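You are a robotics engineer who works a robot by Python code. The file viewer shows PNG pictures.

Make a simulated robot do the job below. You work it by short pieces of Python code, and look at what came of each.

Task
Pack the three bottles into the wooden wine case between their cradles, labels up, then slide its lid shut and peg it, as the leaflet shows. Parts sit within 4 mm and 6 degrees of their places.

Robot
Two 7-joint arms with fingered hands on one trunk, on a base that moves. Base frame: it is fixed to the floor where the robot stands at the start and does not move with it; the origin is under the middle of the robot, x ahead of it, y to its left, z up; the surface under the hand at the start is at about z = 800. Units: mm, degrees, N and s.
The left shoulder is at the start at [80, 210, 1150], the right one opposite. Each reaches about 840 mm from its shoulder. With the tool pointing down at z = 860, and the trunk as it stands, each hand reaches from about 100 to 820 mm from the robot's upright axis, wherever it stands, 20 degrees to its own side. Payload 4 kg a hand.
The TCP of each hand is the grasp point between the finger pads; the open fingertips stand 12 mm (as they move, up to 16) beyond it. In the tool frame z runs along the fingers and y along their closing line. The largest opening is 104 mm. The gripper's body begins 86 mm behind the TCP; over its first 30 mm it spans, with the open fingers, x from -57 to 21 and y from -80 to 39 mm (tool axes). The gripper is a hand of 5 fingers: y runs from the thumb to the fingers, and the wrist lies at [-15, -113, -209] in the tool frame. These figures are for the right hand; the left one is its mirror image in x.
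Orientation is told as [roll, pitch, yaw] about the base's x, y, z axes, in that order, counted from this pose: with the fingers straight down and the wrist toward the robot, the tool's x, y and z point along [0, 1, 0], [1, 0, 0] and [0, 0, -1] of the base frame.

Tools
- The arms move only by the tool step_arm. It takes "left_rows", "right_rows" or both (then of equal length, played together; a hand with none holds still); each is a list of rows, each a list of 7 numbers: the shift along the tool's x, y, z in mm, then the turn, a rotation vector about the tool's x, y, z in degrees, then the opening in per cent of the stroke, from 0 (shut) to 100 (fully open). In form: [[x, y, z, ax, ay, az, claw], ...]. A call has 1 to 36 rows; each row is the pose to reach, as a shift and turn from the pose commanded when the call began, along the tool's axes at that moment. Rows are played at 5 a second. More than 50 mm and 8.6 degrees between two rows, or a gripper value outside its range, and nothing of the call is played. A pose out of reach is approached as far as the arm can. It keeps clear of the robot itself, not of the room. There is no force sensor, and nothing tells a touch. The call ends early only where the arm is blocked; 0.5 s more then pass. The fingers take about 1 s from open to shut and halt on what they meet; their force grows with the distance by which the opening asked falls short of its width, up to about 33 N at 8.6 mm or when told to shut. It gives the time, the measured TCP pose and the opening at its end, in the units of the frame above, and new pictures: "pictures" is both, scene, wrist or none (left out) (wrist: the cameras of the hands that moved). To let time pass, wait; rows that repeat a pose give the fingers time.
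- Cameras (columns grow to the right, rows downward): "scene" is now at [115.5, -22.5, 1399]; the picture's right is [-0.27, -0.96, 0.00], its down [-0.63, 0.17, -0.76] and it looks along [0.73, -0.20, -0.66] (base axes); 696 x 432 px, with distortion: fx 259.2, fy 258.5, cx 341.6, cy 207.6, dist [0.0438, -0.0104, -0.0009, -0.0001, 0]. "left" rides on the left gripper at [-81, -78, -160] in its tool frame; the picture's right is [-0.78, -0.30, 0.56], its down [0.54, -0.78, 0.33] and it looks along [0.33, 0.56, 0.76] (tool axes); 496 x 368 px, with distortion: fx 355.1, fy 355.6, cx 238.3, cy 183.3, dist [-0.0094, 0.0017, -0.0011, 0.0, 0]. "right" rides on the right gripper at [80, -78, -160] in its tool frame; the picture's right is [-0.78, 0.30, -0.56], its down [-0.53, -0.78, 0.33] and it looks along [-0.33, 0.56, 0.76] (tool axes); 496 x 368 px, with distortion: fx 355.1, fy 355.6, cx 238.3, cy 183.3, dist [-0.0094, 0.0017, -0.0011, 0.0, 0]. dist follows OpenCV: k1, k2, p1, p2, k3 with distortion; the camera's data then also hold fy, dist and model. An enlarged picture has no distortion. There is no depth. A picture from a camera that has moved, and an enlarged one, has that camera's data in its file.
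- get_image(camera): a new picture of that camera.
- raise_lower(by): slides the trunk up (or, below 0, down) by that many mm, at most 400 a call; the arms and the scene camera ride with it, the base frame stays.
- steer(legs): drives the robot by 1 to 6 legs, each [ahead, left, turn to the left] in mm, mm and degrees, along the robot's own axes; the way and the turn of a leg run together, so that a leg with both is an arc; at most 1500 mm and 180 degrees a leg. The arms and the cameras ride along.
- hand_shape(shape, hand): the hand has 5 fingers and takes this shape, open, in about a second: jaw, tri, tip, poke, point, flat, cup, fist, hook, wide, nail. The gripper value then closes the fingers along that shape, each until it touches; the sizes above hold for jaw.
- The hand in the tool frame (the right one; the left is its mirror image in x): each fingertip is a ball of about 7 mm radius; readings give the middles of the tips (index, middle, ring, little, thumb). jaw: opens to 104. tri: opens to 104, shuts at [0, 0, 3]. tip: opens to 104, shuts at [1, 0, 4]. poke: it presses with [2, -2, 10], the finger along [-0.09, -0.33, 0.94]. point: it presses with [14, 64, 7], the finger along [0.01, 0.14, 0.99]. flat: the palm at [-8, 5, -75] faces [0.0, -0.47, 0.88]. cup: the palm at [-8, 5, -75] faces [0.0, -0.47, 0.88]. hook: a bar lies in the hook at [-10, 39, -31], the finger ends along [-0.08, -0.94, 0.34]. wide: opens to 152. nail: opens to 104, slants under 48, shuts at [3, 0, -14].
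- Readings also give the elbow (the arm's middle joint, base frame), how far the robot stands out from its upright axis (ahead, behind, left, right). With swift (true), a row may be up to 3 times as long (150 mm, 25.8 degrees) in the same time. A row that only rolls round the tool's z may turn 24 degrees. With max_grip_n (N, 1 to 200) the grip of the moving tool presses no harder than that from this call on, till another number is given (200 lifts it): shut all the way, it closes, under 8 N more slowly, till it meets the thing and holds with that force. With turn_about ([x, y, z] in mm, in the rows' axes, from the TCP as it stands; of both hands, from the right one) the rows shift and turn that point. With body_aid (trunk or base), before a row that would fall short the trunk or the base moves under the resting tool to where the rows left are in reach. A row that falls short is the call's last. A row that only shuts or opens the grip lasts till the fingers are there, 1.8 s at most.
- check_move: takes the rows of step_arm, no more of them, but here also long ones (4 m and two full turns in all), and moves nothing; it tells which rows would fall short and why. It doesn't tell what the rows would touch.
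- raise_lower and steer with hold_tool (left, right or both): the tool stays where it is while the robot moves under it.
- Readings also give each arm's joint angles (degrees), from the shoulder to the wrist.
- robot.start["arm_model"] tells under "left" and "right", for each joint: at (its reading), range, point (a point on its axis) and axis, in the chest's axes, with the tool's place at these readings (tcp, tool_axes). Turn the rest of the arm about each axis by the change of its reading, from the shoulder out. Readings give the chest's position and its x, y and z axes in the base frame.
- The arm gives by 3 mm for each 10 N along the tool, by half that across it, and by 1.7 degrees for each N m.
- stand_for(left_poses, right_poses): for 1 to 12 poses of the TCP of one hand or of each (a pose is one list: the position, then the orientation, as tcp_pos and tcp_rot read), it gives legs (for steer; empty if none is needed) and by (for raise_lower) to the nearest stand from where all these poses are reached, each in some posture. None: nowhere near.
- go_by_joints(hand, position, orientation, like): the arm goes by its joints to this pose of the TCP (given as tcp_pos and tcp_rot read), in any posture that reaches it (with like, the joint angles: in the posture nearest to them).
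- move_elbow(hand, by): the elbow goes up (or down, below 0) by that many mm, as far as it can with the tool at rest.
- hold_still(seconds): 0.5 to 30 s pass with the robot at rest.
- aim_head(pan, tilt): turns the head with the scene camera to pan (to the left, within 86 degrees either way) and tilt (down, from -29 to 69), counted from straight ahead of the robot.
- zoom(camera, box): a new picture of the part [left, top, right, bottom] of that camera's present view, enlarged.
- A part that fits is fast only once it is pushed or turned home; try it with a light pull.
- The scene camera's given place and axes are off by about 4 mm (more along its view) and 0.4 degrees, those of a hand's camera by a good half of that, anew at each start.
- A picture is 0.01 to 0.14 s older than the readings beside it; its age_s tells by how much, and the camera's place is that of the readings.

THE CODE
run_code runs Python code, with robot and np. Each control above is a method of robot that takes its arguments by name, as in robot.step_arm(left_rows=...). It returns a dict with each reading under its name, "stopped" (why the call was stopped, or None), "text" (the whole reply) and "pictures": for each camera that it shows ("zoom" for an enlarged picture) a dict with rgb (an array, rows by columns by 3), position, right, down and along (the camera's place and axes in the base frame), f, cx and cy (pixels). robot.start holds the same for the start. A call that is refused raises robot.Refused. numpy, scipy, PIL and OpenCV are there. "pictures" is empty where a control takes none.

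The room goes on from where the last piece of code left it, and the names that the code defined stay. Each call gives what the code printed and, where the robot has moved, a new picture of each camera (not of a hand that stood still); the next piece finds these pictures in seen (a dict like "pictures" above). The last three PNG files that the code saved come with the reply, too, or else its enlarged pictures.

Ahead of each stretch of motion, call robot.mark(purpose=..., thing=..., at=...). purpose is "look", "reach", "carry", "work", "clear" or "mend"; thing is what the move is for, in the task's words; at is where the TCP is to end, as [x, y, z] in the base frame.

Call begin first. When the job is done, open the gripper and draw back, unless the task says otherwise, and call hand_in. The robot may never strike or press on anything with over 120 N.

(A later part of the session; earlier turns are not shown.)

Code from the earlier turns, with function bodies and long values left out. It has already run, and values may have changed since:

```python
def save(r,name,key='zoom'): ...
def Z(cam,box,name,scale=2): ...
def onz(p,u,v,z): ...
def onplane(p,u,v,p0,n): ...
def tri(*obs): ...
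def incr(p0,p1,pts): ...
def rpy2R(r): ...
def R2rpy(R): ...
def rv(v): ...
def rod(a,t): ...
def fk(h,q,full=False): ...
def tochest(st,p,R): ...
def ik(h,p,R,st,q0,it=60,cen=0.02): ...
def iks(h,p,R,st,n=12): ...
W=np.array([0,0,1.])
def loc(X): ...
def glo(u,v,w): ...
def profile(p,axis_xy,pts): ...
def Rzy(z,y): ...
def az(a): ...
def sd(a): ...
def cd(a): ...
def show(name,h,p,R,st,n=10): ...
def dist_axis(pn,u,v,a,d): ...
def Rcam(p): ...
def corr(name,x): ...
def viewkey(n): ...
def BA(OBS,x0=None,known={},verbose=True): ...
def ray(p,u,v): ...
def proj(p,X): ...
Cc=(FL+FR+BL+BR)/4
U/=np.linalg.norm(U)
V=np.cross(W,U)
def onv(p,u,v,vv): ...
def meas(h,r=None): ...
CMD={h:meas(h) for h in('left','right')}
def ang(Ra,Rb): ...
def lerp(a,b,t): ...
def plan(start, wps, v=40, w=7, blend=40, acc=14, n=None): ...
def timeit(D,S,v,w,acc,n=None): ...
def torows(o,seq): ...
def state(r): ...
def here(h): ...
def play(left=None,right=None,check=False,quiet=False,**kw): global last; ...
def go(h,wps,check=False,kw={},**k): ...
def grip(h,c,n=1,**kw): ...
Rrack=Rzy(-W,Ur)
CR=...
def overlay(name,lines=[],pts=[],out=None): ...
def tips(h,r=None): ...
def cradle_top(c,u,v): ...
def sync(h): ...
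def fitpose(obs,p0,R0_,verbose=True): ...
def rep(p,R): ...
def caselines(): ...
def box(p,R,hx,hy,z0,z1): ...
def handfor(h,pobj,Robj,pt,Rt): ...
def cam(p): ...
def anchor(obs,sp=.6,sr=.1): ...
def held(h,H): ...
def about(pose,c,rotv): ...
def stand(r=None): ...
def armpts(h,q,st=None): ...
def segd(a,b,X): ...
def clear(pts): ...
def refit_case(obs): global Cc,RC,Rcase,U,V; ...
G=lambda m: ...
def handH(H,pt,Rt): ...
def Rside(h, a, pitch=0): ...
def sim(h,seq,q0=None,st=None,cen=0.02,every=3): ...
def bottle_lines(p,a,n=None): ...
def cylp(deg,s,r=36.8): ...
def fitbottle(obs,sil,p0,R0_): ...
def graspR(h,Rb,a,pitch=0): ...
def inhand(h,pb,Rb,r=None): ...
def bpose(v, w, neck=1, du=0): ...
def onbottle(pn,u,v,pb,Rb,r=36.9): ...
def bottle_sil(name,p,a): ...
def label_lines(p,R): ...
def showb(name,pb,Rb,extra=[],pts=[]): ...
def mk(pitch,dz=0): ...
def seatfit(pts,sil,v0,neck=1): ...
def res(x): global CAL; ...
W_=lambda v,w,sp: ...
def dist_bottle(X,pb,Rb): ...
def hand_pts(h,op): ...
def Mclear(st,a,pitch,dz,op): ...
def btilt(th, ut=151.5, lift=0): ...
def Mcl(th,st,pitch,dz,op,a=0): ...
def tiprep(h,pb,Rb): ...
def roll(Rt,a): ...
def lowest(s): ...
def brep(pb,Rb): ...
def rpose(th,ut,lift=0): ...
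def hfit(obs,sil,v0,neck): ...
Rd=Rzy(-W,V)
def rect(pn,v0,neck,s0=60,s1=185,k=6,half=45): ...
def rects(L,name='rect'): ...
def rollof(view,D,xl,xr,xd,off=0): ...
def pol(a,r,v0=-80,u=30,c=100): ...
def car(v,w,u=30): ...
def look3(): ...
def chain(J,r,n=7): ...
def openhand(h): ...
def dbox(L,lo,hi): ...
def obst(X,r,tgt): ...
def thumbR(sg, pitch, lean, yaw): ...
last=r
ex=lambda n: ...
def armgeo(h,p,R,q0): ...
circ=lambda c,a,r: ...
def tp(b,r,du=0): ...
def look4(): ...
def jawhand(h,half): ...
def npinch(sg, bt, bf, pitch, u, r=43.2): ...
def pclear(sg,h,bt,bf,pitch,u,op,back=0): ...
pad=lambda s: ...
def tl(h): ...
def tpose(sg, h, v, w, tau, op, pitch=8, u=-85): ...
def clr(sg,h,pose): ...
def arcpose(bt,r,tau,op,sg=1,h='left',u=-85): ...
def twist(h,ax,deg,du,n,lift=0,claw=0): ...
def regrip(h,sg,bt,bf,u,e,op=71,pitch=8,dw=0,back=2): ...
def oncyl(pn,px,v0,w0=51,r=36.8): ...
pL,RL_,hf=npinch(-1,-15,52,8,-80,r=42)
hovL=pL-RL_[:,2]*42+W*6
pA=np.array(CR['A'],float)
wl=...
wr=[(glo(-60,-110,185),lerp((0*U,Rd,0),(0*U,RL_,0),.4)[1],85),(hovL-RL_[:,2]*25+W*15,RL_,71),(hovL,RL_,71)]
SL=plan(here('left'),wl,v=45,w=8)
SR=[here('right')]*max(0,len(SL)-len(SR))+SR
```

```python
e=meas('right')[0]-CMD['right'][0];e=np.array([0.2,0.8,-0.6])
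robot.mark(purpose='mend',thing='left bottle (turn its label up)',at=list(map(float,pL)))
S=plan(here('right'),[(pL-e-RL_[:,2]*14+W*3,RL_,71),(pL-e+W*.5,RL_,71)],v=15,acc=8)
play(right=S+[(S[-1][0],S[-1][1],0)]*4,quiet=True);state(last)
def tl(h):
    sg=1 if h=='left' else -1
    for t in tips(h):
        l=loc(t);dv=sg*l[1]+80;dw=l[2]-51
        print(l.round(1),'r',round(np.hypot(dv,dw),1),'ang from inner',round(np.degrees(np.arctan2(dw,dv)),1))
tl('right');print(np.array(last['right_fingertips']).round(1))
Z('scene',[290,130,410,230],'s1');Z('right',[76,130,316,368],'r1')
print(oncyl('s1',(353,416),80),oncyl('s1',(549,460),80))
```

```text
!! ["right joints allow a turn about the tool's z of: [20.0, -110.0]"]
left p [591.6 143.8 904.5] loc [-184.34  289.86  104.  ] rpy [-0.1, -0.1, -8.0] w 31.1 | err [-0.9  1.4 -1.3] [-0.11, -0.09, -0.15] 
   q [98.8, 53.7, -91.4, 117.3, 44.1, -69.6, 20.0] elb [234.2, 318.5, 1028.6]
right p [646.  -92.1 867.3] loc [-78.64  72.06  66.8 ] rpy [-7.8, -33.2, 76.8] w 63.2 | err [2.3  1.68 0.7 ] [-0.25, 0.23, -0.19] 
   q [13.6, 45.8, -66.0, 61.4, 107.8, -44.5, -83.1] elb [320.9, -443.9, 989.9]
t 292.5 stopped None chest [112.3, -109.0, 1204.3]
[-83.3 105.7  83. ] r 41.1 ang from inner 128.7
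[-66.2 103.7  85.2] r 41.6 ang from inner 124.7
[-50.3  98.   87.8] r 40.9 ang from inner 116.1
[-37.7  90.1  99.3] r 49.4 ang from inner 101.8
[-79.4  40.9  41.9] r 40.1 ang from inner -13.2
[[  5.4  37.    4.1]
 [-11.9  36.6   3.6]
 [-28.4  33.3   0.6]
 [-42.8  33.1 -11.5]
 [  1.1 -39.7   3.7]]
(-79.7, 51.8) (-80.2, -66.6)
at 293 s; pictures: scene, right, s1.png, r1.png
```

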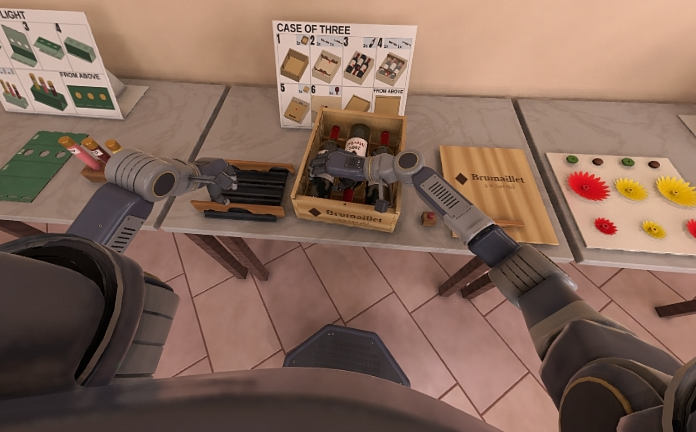

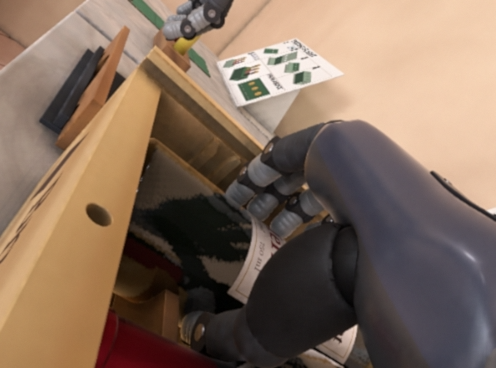

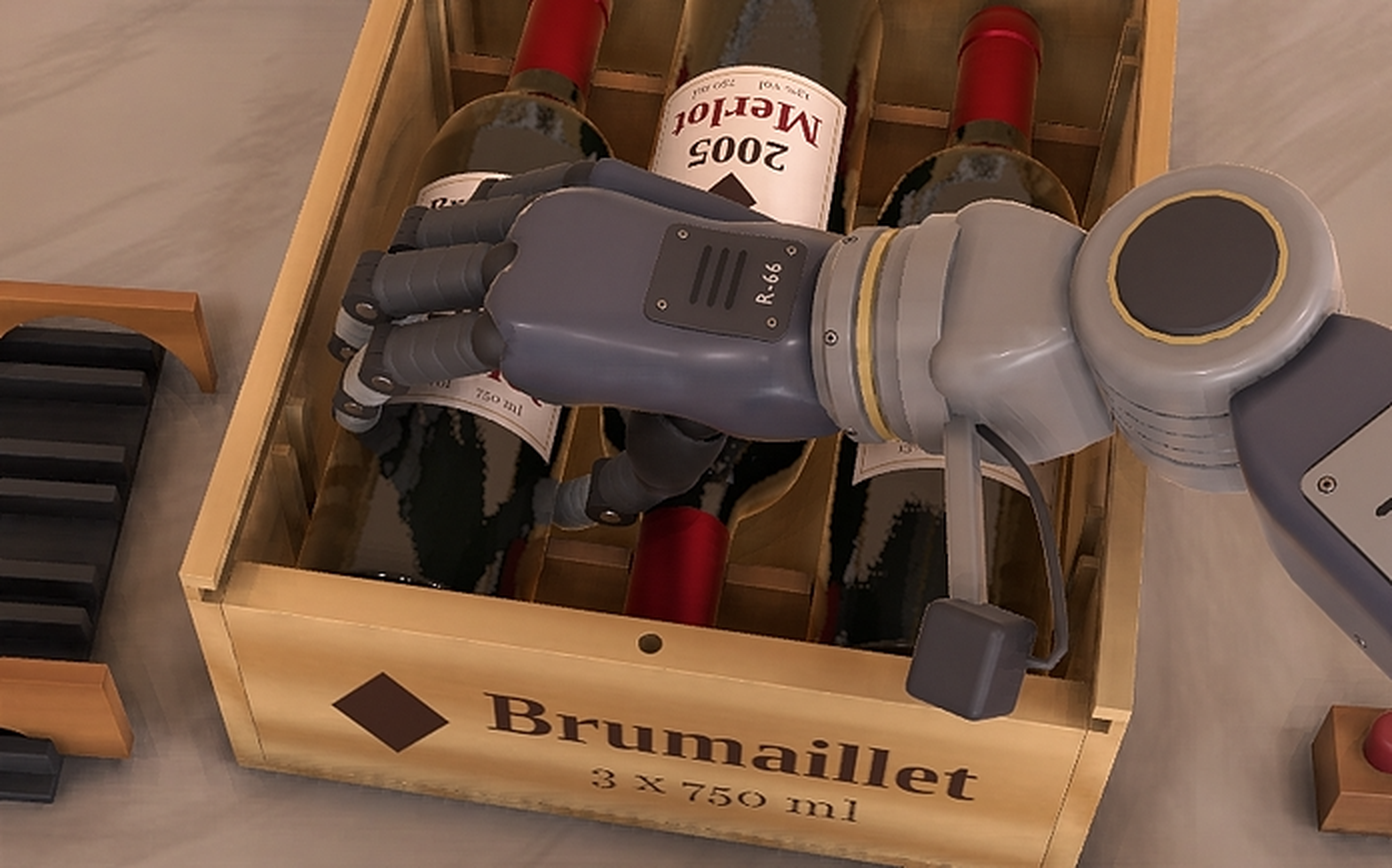

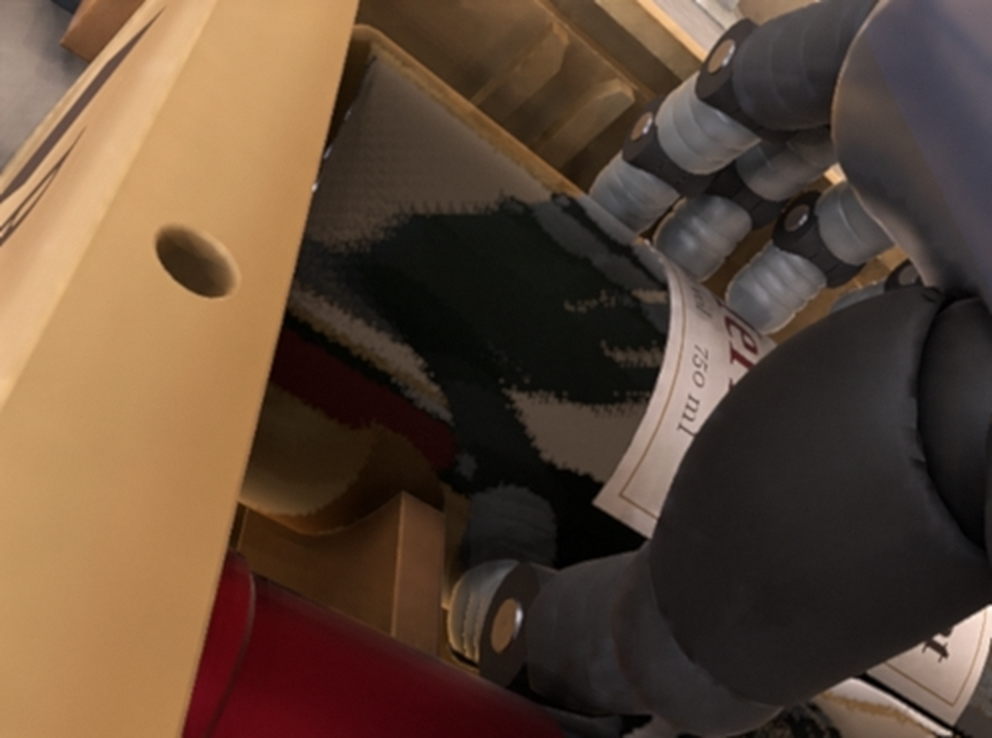

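```python
c0=oncyl('r1',(593,503),80)
axL=glo(0,79,49.5)
play(right=twist('right',axL,-10,1,5),quiet=True);state(last);tl('right')
Z('scene',[290,130,410,230],'s1');Z('right',[76,130,316,368],'r1');print(c0)
rects([('s1',80,1),('r1',80,1)],'rect1')
```

```text
!! ["right joints allow a turn about the tool's z of: [20.0, -90.0]"]
left p [591.7 143.8 904.5] loc [-184.25  289.88  104.  ] rpy [-0.1, -0.1, -7.9] w 31.1 | err [-0.8  1.4 -1.3] [-0.11, -0.09, -0.05] 
   q [98.9, 53.6, -91.5, 117.2, 44.0, -69.5, 19.9] elb [230.5, 317.5, 1029.1]
right p [645.6 -90.7 869.7] loc [-79.34  73.34  69.2 ] rpy [-8.0, -24.1, 77.0] w 62.3 | err [0.25 0.36 1.77] [0.58, -0.13, -0.1] 
   q [12.4, 53.2, -73.1, 63.2, 100.4, -42.4, -69.1] elb [348.9, -449.5, 1021.9]
t 294.0 stopped None chest [112.2, -110.1, 1205.1]
[-84.1 109.1  79.9] r 41.0 ang from inner 135.2
[-68.5 106.9  81.9] r 40.9 ang from inner 131.0
[-52.8 101.3  85.6] r 40.7 ang from inner 121.7
[-38.5  96.4  98.5] r 50.3 ang from inner 109.0
[-79.2  39.3  49.3] r 40.8 ang from inner -2.3
(-79.9, -69.2)
s1 80 view -13.0 D 599
r1 80 view -48.1 D 182
at 294 s; pictures: scene, right, s1.png, r1.png, rect1.png
```

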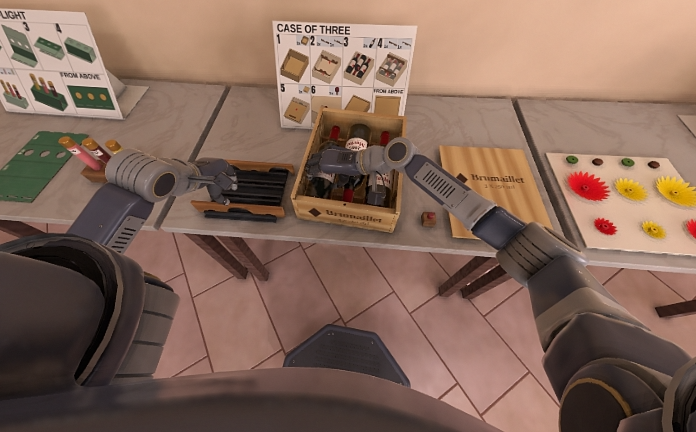

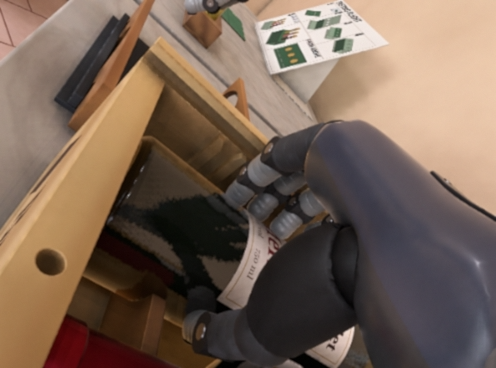

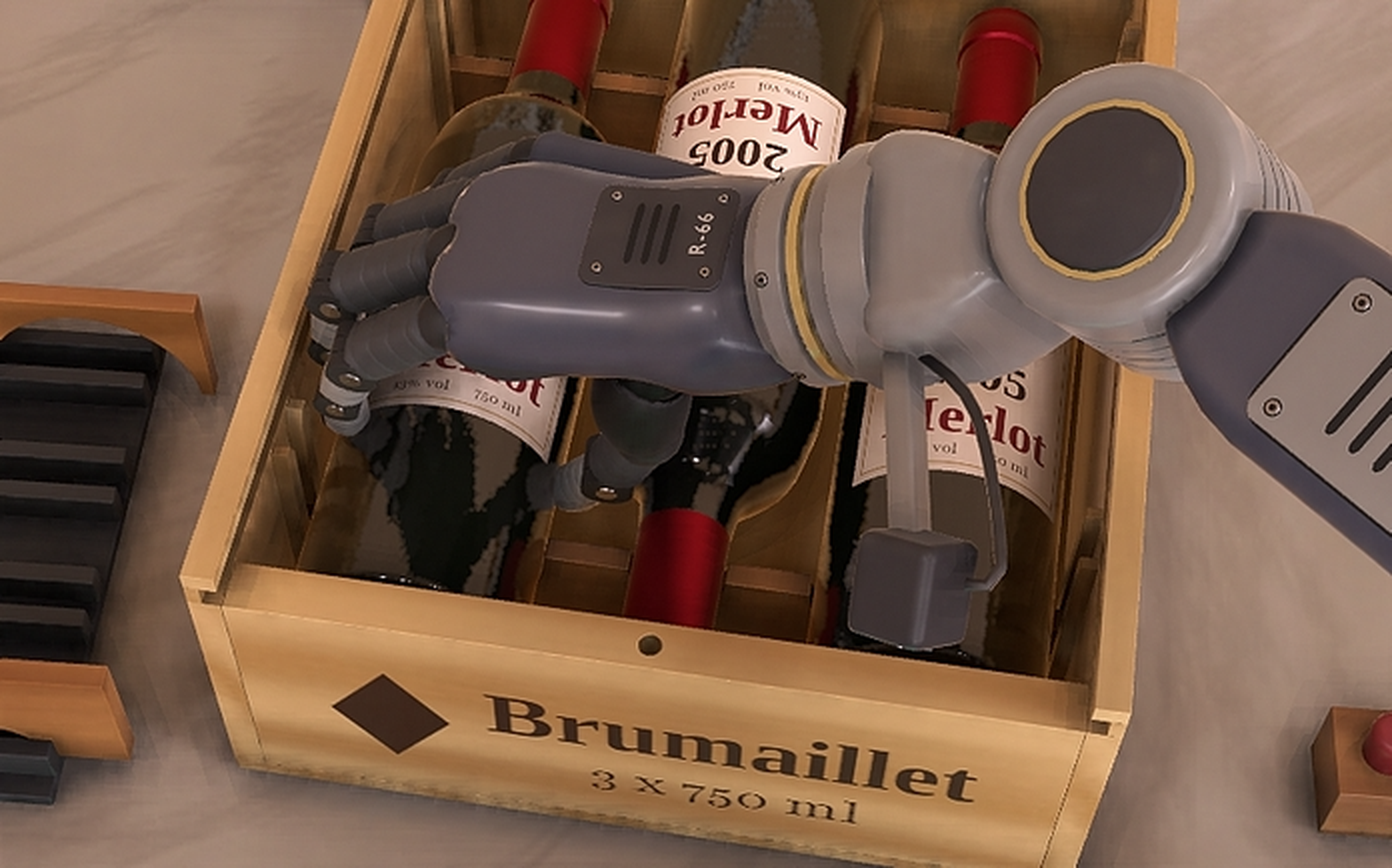

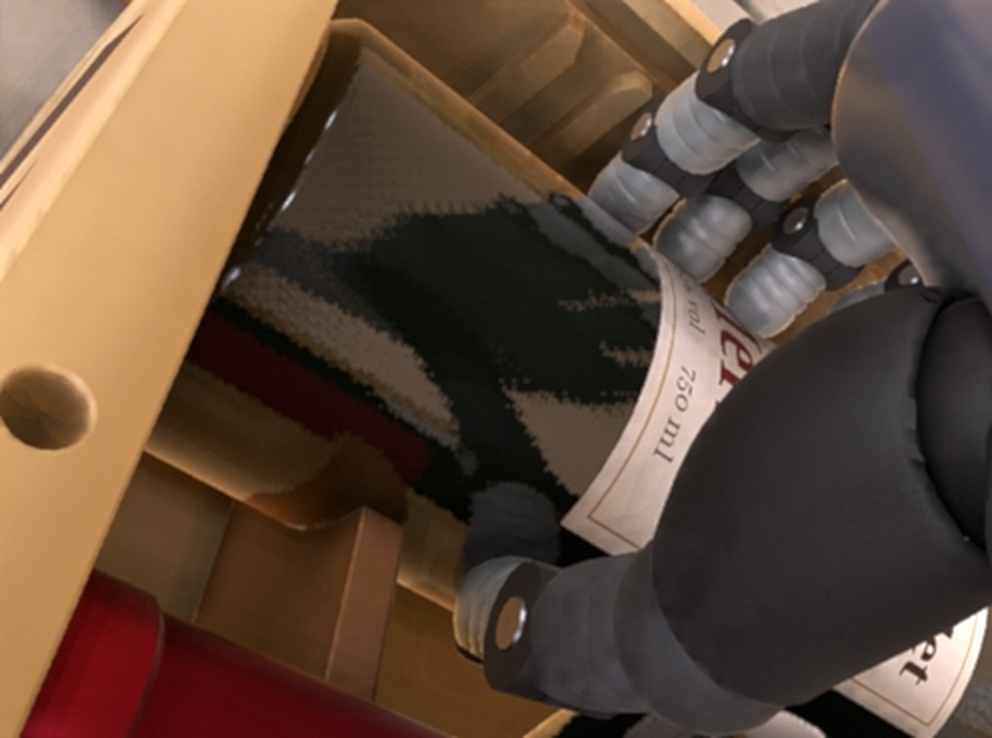

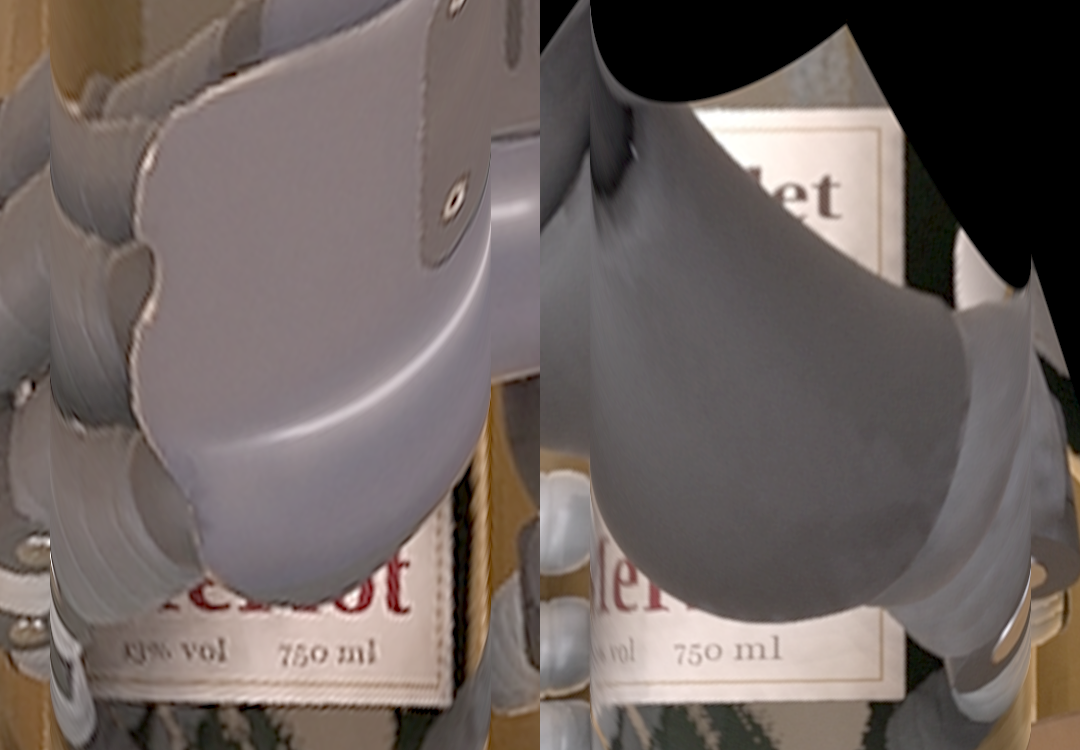

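```python
rows=regrip('right',-1,-18,48,-81,np.array([1.2,0.8,0.5]),back=.5,op=71,dw=-.5)
rows=rows[:1]+rows[2:]
play(right=rows+[(rows[-1][0],rows[-1][1],0)]*4,quiet=True);state(last);tl('right');print(np.array(last['right_fingertips']).round(1))
Z('scene',[290,130,410,230],'s0');Z('right',[76,130,316,368],'r0')
axL=glo(0,79,49.5)
play(right=twist('right',axL,-10,1,5),quiet=True);state(last);tl('right');print(np.array(last['right_fingertips']).round(1))
Z('scene',[290,130,410,230],'s1');Z('right',[76,130,316,368],'r1')
rects([('s0',80,1),('s1',80,1)],'rect1')
```

```text
!! ["right joints allow a turn about the tool's z of: [20.0, -110.0]"]
left p [591.9 144.  904.4] loc [-184.1   290.12  103.9 ] rpy [-0.1, -0.1, -8.0] w 31.1 | err [-0.6  1.6 -1.4] [-0.11, -0.09, -0.15] 
   q [98.9, 53.6, -91.5, 117.3, 43.9, -69.5, 20.0] elb [229.5, 316.4, 1027.4]
right p [643.2 -89.7 863.2] loc [-81.9   73.78  62.7 ] rpy [-8.2, -33.1, 77.3] w 66.0 | err [1.15 2.44 0.68] [0.06, -0.19, 0.09] 
   q [13.4, 45.3, -66.1, 61.0, 108.1, -44.4, -84.3] elb [320.6, -441.3, 988.6]
t 296.9 stopped None chest [113.4, -108.6, 1205.0]
[-87.7 107.9  79.4] r 39.8 ang from inner 134.5
[-70.9 106.8  81.2] r 40.3 ang from inner 131.6
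[-54.7 102.   84.7] r 40.3 ang from inner 123.2
[-41.2  92.1  95.4] r 46.0 ang from inner 105.2
[-80.7  42.5  37.7] r 39.8 ang from inner -19.6
[[  6.3  37.7   3.8]
 [-10.6  37.7   4.1]
 [-27.5  35.6   0.9]
 [-42.8  33.1 -11.5]
 [ -0.5 -39.9   4. ]]
!! ["right joints allow a turn about the tool's z of: [20.0, -90.0]"]
left p [591.6 144.  904.5] loc [-184.39  290.05  104.  ] rpy [-0.1, -0.1, -8.0] w 31.1 | err [-0.9  1.6 -1.3] [-0.11, -0.09, -0.15] 
   q [98.8, 53.7, -91.4, 117.3, 44.0, -69.6, 20.0] elb [233.3, 319.7, 1026.0]
right p [644.5 -89.  866.7] loc [-80.79  74.75  66.2 ] rpy [-8.1, -23.8, 77.3] w 54.4 | err [0.96 1.13 3.  ] [0.76, -0.27, 0.16] 
   q [12.4, 53.2, -73.7, 63.5, 100.4, -42.1, -69.0] elb [348.1, -450.7, 1022.9]
t 298.2 stopped None chest [111.2, -108.6, 1205.7]
[-86.2 110.   76.2] r 39.2 ang from inner 140.0
[-69.3 108.8  79.1] r 40.2 ang from inner 135.6
[-53.  103.   83.1] r 39.5 ang from inner 125.7
[-40.1  98.2  95.5] r 48.1 ang from inner 112.2
[-80.2  40.6  47.6] r 39.6 ang from inner -5.0
[[  5.9  36.3   4.3]
 [-11.2  36.3   3.5]
 [-28.2  32.6  -0.1]
 [-42.8  33.1 -11.5]
 [  0.  -38.8   3.3]]
s0 80 view -12.9 D 599
s1 80 view -13.0 D 598
at 298 s; pictures: scene, right, s1.png, r1.png, rect1.png
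```

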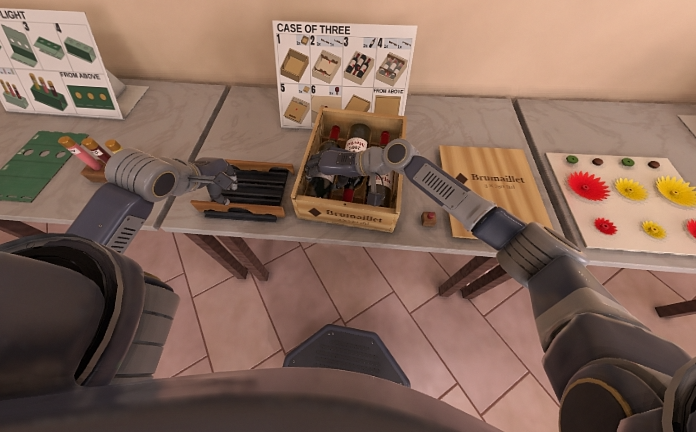

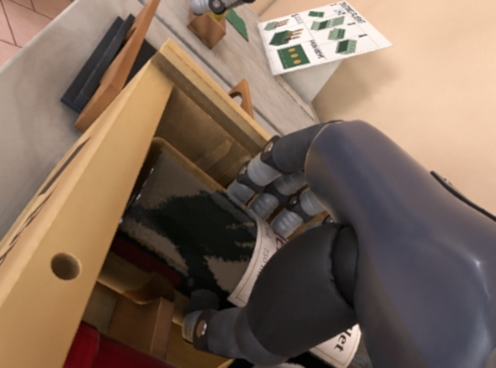

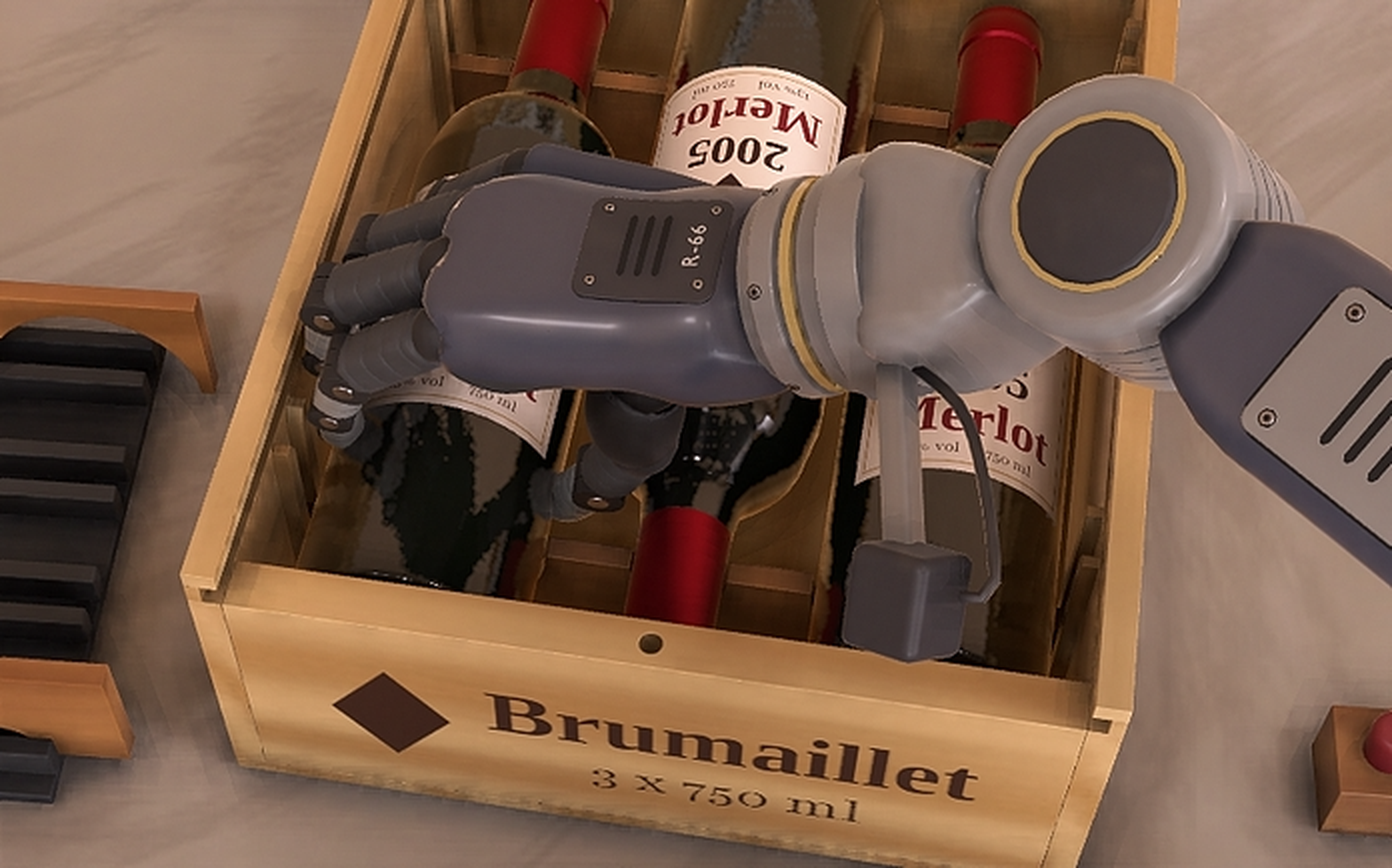

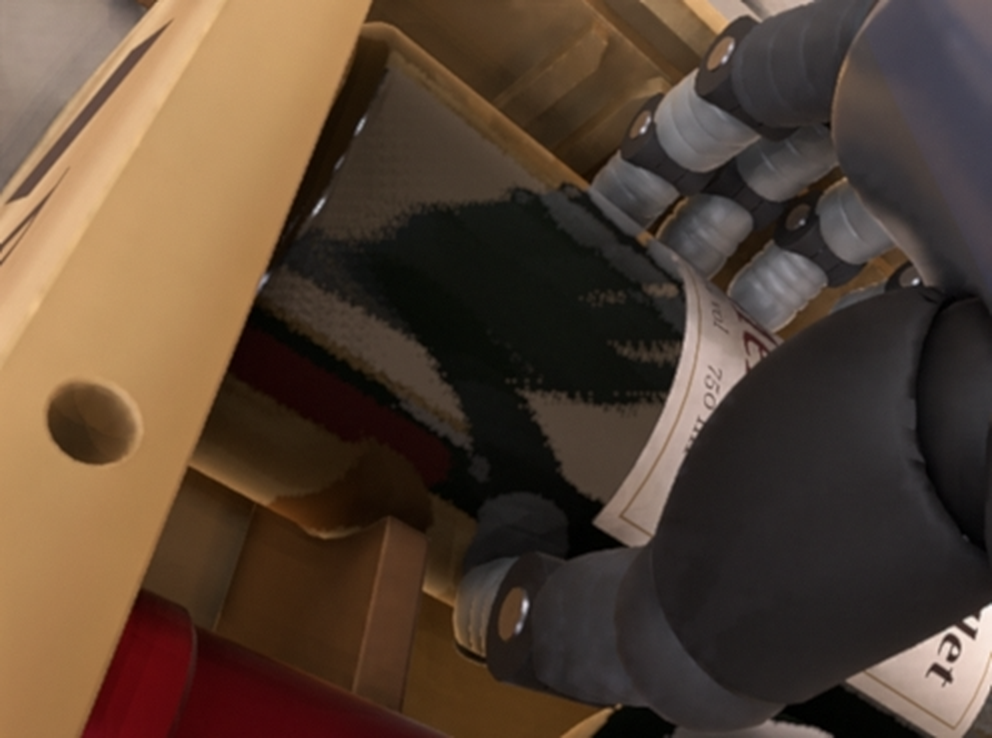

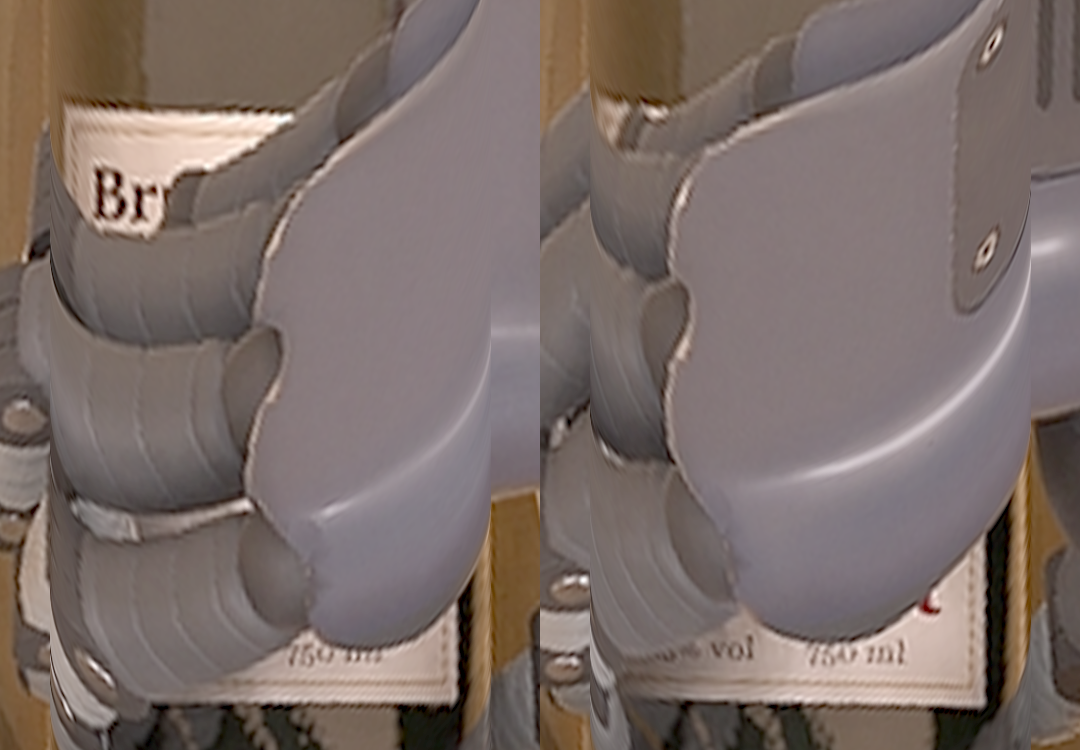

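```python
rows=twist('right',glo(0,77,51),-4.5,0,3,lift=-.7)
play(right=rows,quiet=True);state(last);tl('right');print(np.array(last['right_fingertips']).round(1))
Z('scene',[290,130,410,230],'s1');Z('right',[76,130,316,368],'r1')
rects([('s1',80,1),('r1',80,1)],'rect1')
```

```text
!! ["right joints allow a turn about the tool's z of: [10.0, -70.0]"]
left p [591.1 142.7 904.1] loc [-184.59  288.67  103.6 ] rpy [-0.1, -0.1, -8.0] w 31.1 | err [-1.4  0.3 -1.7] [-0.11, -0.09, -0.15] 
   q [98.7, 53.7, -91.4, 117.2, 44.0, -69.6, 20.0] elb [233.3, 319.7, 1026.0]
right p [644.8 -90.  868.7] loc [-80.28  73.84  68.2 ] rpy [-8.1, -20.2, 77.1] w 50.9 | err [ 1.05 -0.82  5.46] [1.64, -0.47, -0.03] 
   q [11.4, 56.1, -75.9, 64.1, 96.8, -41.8, -62.6] elb [354.8, -453.9, 1036.3]
t 299.2 stopped None chest [110.7, -109.8, 1204.5]
[-85.2 108.   75.5] r 37.2 ang from inner 138.8
[-68.7 107.9  77.6] r 38.6 ang from inner 136.3
[-52.9 103.2  82.9] r 39.4 ang from inner 126.0
[-39.5  98.9  96. ] r 48.8 ang from inner 112.8
[-79.3  39.8  51.6] r 40.2 ang from inner 0.9
[[  5.6  34.6   4.2]
 [-11.1  35.2   4.5]
 [-27.6  32.6   0.2]
 [-42.8  33.1 -11.5]
 [ -0.4 -37.7   3.9]]
s1 80 view -13.1 D 599
r1 80 view -44.3 D 182
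at 299 s; pictures: scene, right, s1.png, r1.png, rect1.png
```

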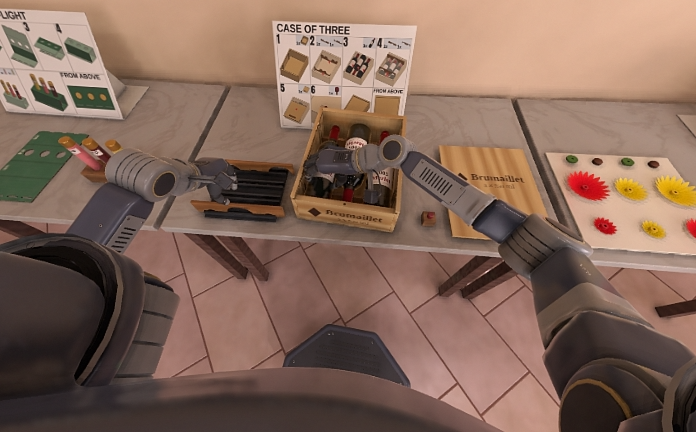

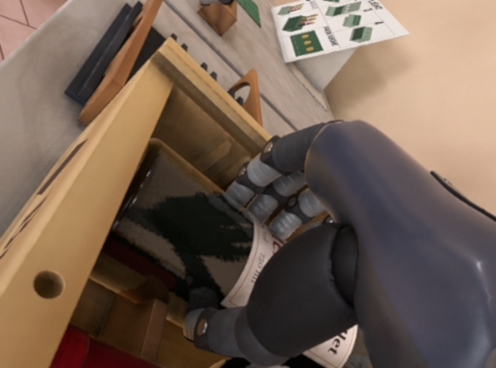

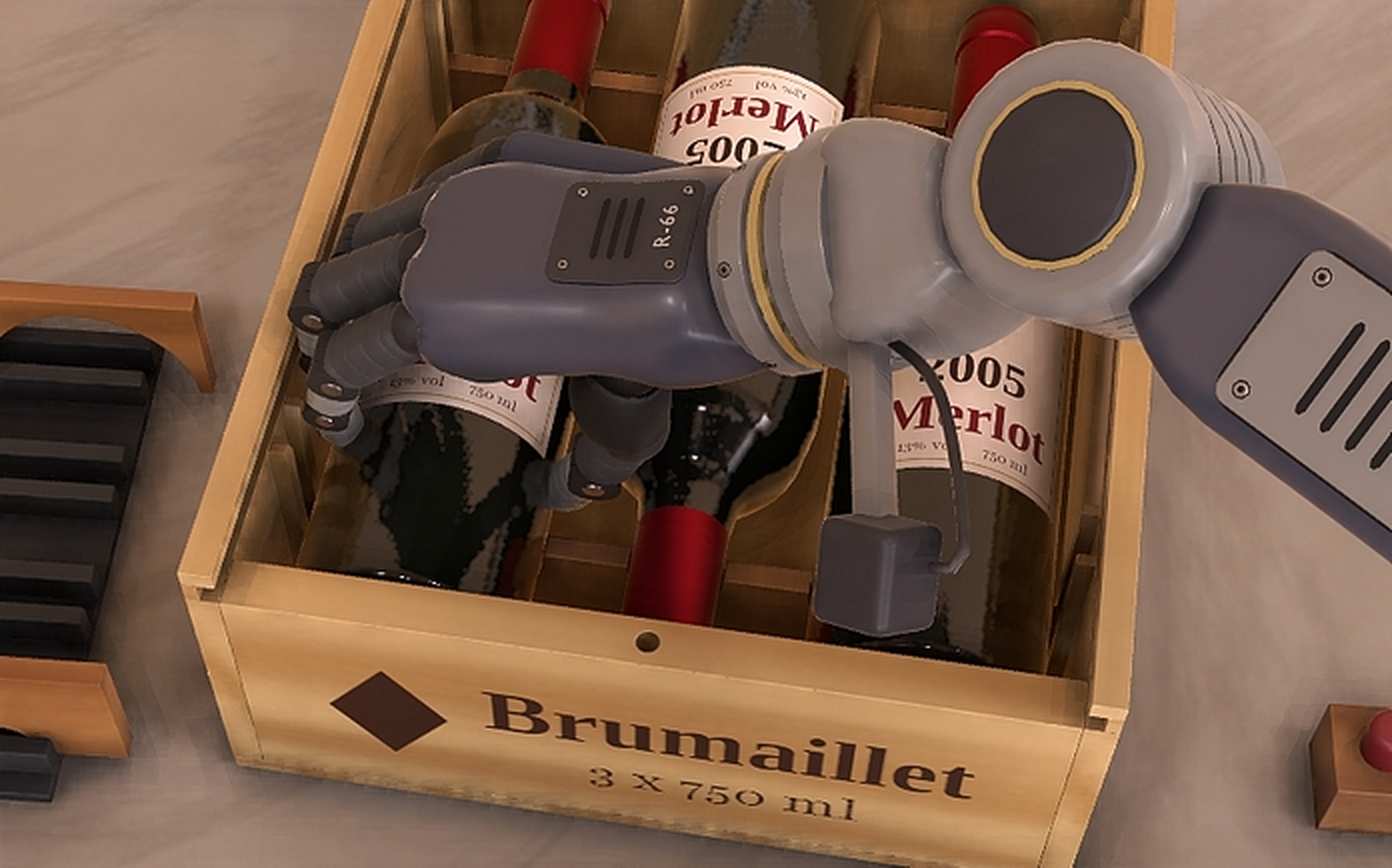

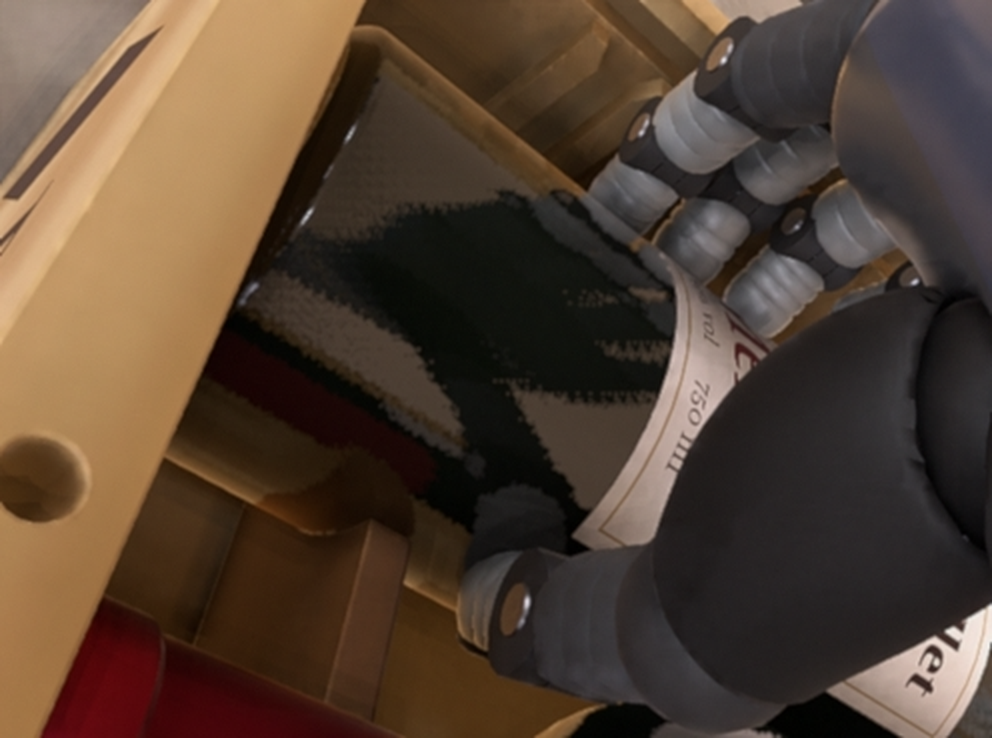

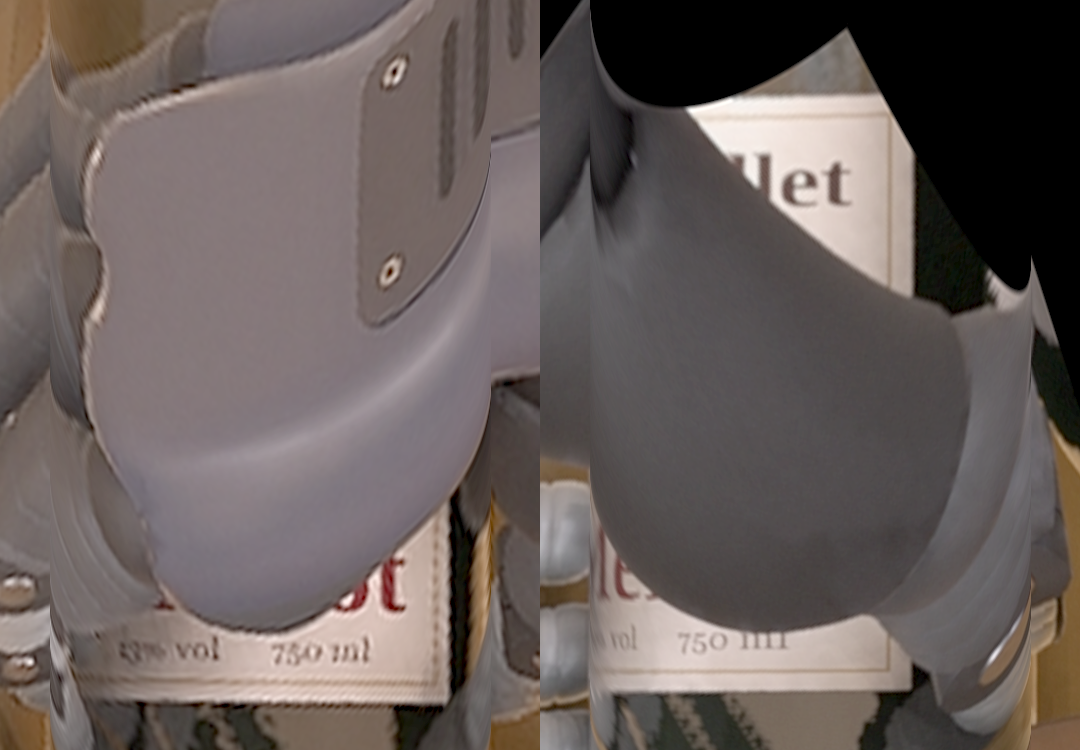

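```python
pa,Ra=about(CMD['right'],glo(0,80,51),U*1.5);pa=pa-V*.5+W*2
rows=[(CMD['right'][0]+W*1,CMD['right'][1],66),(pa,Ra,68),(pa-V*1.5+W*1.5,rv(U*2)@Ra,69),(pa-V*2.5+W*3,rv(U*6)@Ra,70)]
play(right=rows,quiet=True);state(last);tl('right');print(np.array(last['right_fingertips']).round(1))
Z('scene',[290,130,410,230],'s1');Z('right',[76,130,316,368],'r1')
rects([('s1',80,1),('r1',80,1)],'rect1')
```

```text
!! ["right joints allow a turn about the tool's z of: [20.0, -110.0]"]
left p [592.3 142.6 905.8] loc [-183.39  288.84  105.3 ] rpy [-0.1, -0.1, -7.9] w 31.1 | err [-0.2  0.2  0. ] [-0.11, -0.09, -0.05] 
   q [98.9, 53.7, -91.4, 117.4, 44.1, -69.6, 20.0] elb [230.8, 321.5, 1028.4]
right p [644.5 -92.8 866.8] loc [-79.94  71.05  66.3 ] rpy [-7.8, -25.7, 76.8] w 74.4 | err [ 1.48 -0.4  -1.29] [-0.25, 0.24, -0.21] 
   q [13.4, 51.4, -71.9, 63.6, 101.1, -42.7, -71.3] elb [340.7, -453.3, 1012.4]
t 300.9 stopped None chest [112.7, -111.0, 1205.0]
[-85.  116.2  81.7] r 47.5 ang from inner 139.7
[-67.6 114.7  84.3] r 48.1 ang from inner 136.2
[-53.2 108.9  88.3] r 47.2 ang from inner 127.8
[-38.9 103.4 102.6] r 56.7 ang from inner 114.4
[-79.5  35.3  45.8] r 45.0 ang from inner -6.6
[[  6.   47.4   4.9]
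 [-11.6  47.2   4.4]
 [-26.8  43.8   0.3]
 [-43.   45.1 -12.9]
 [ -0.2 -41.1   3. ]]
s1 80 view -13.0 D 598
r1 80 view -50.2 D 183
at 301 s; pictures: scene, right, s1.png, r1.png, rect1.png
```

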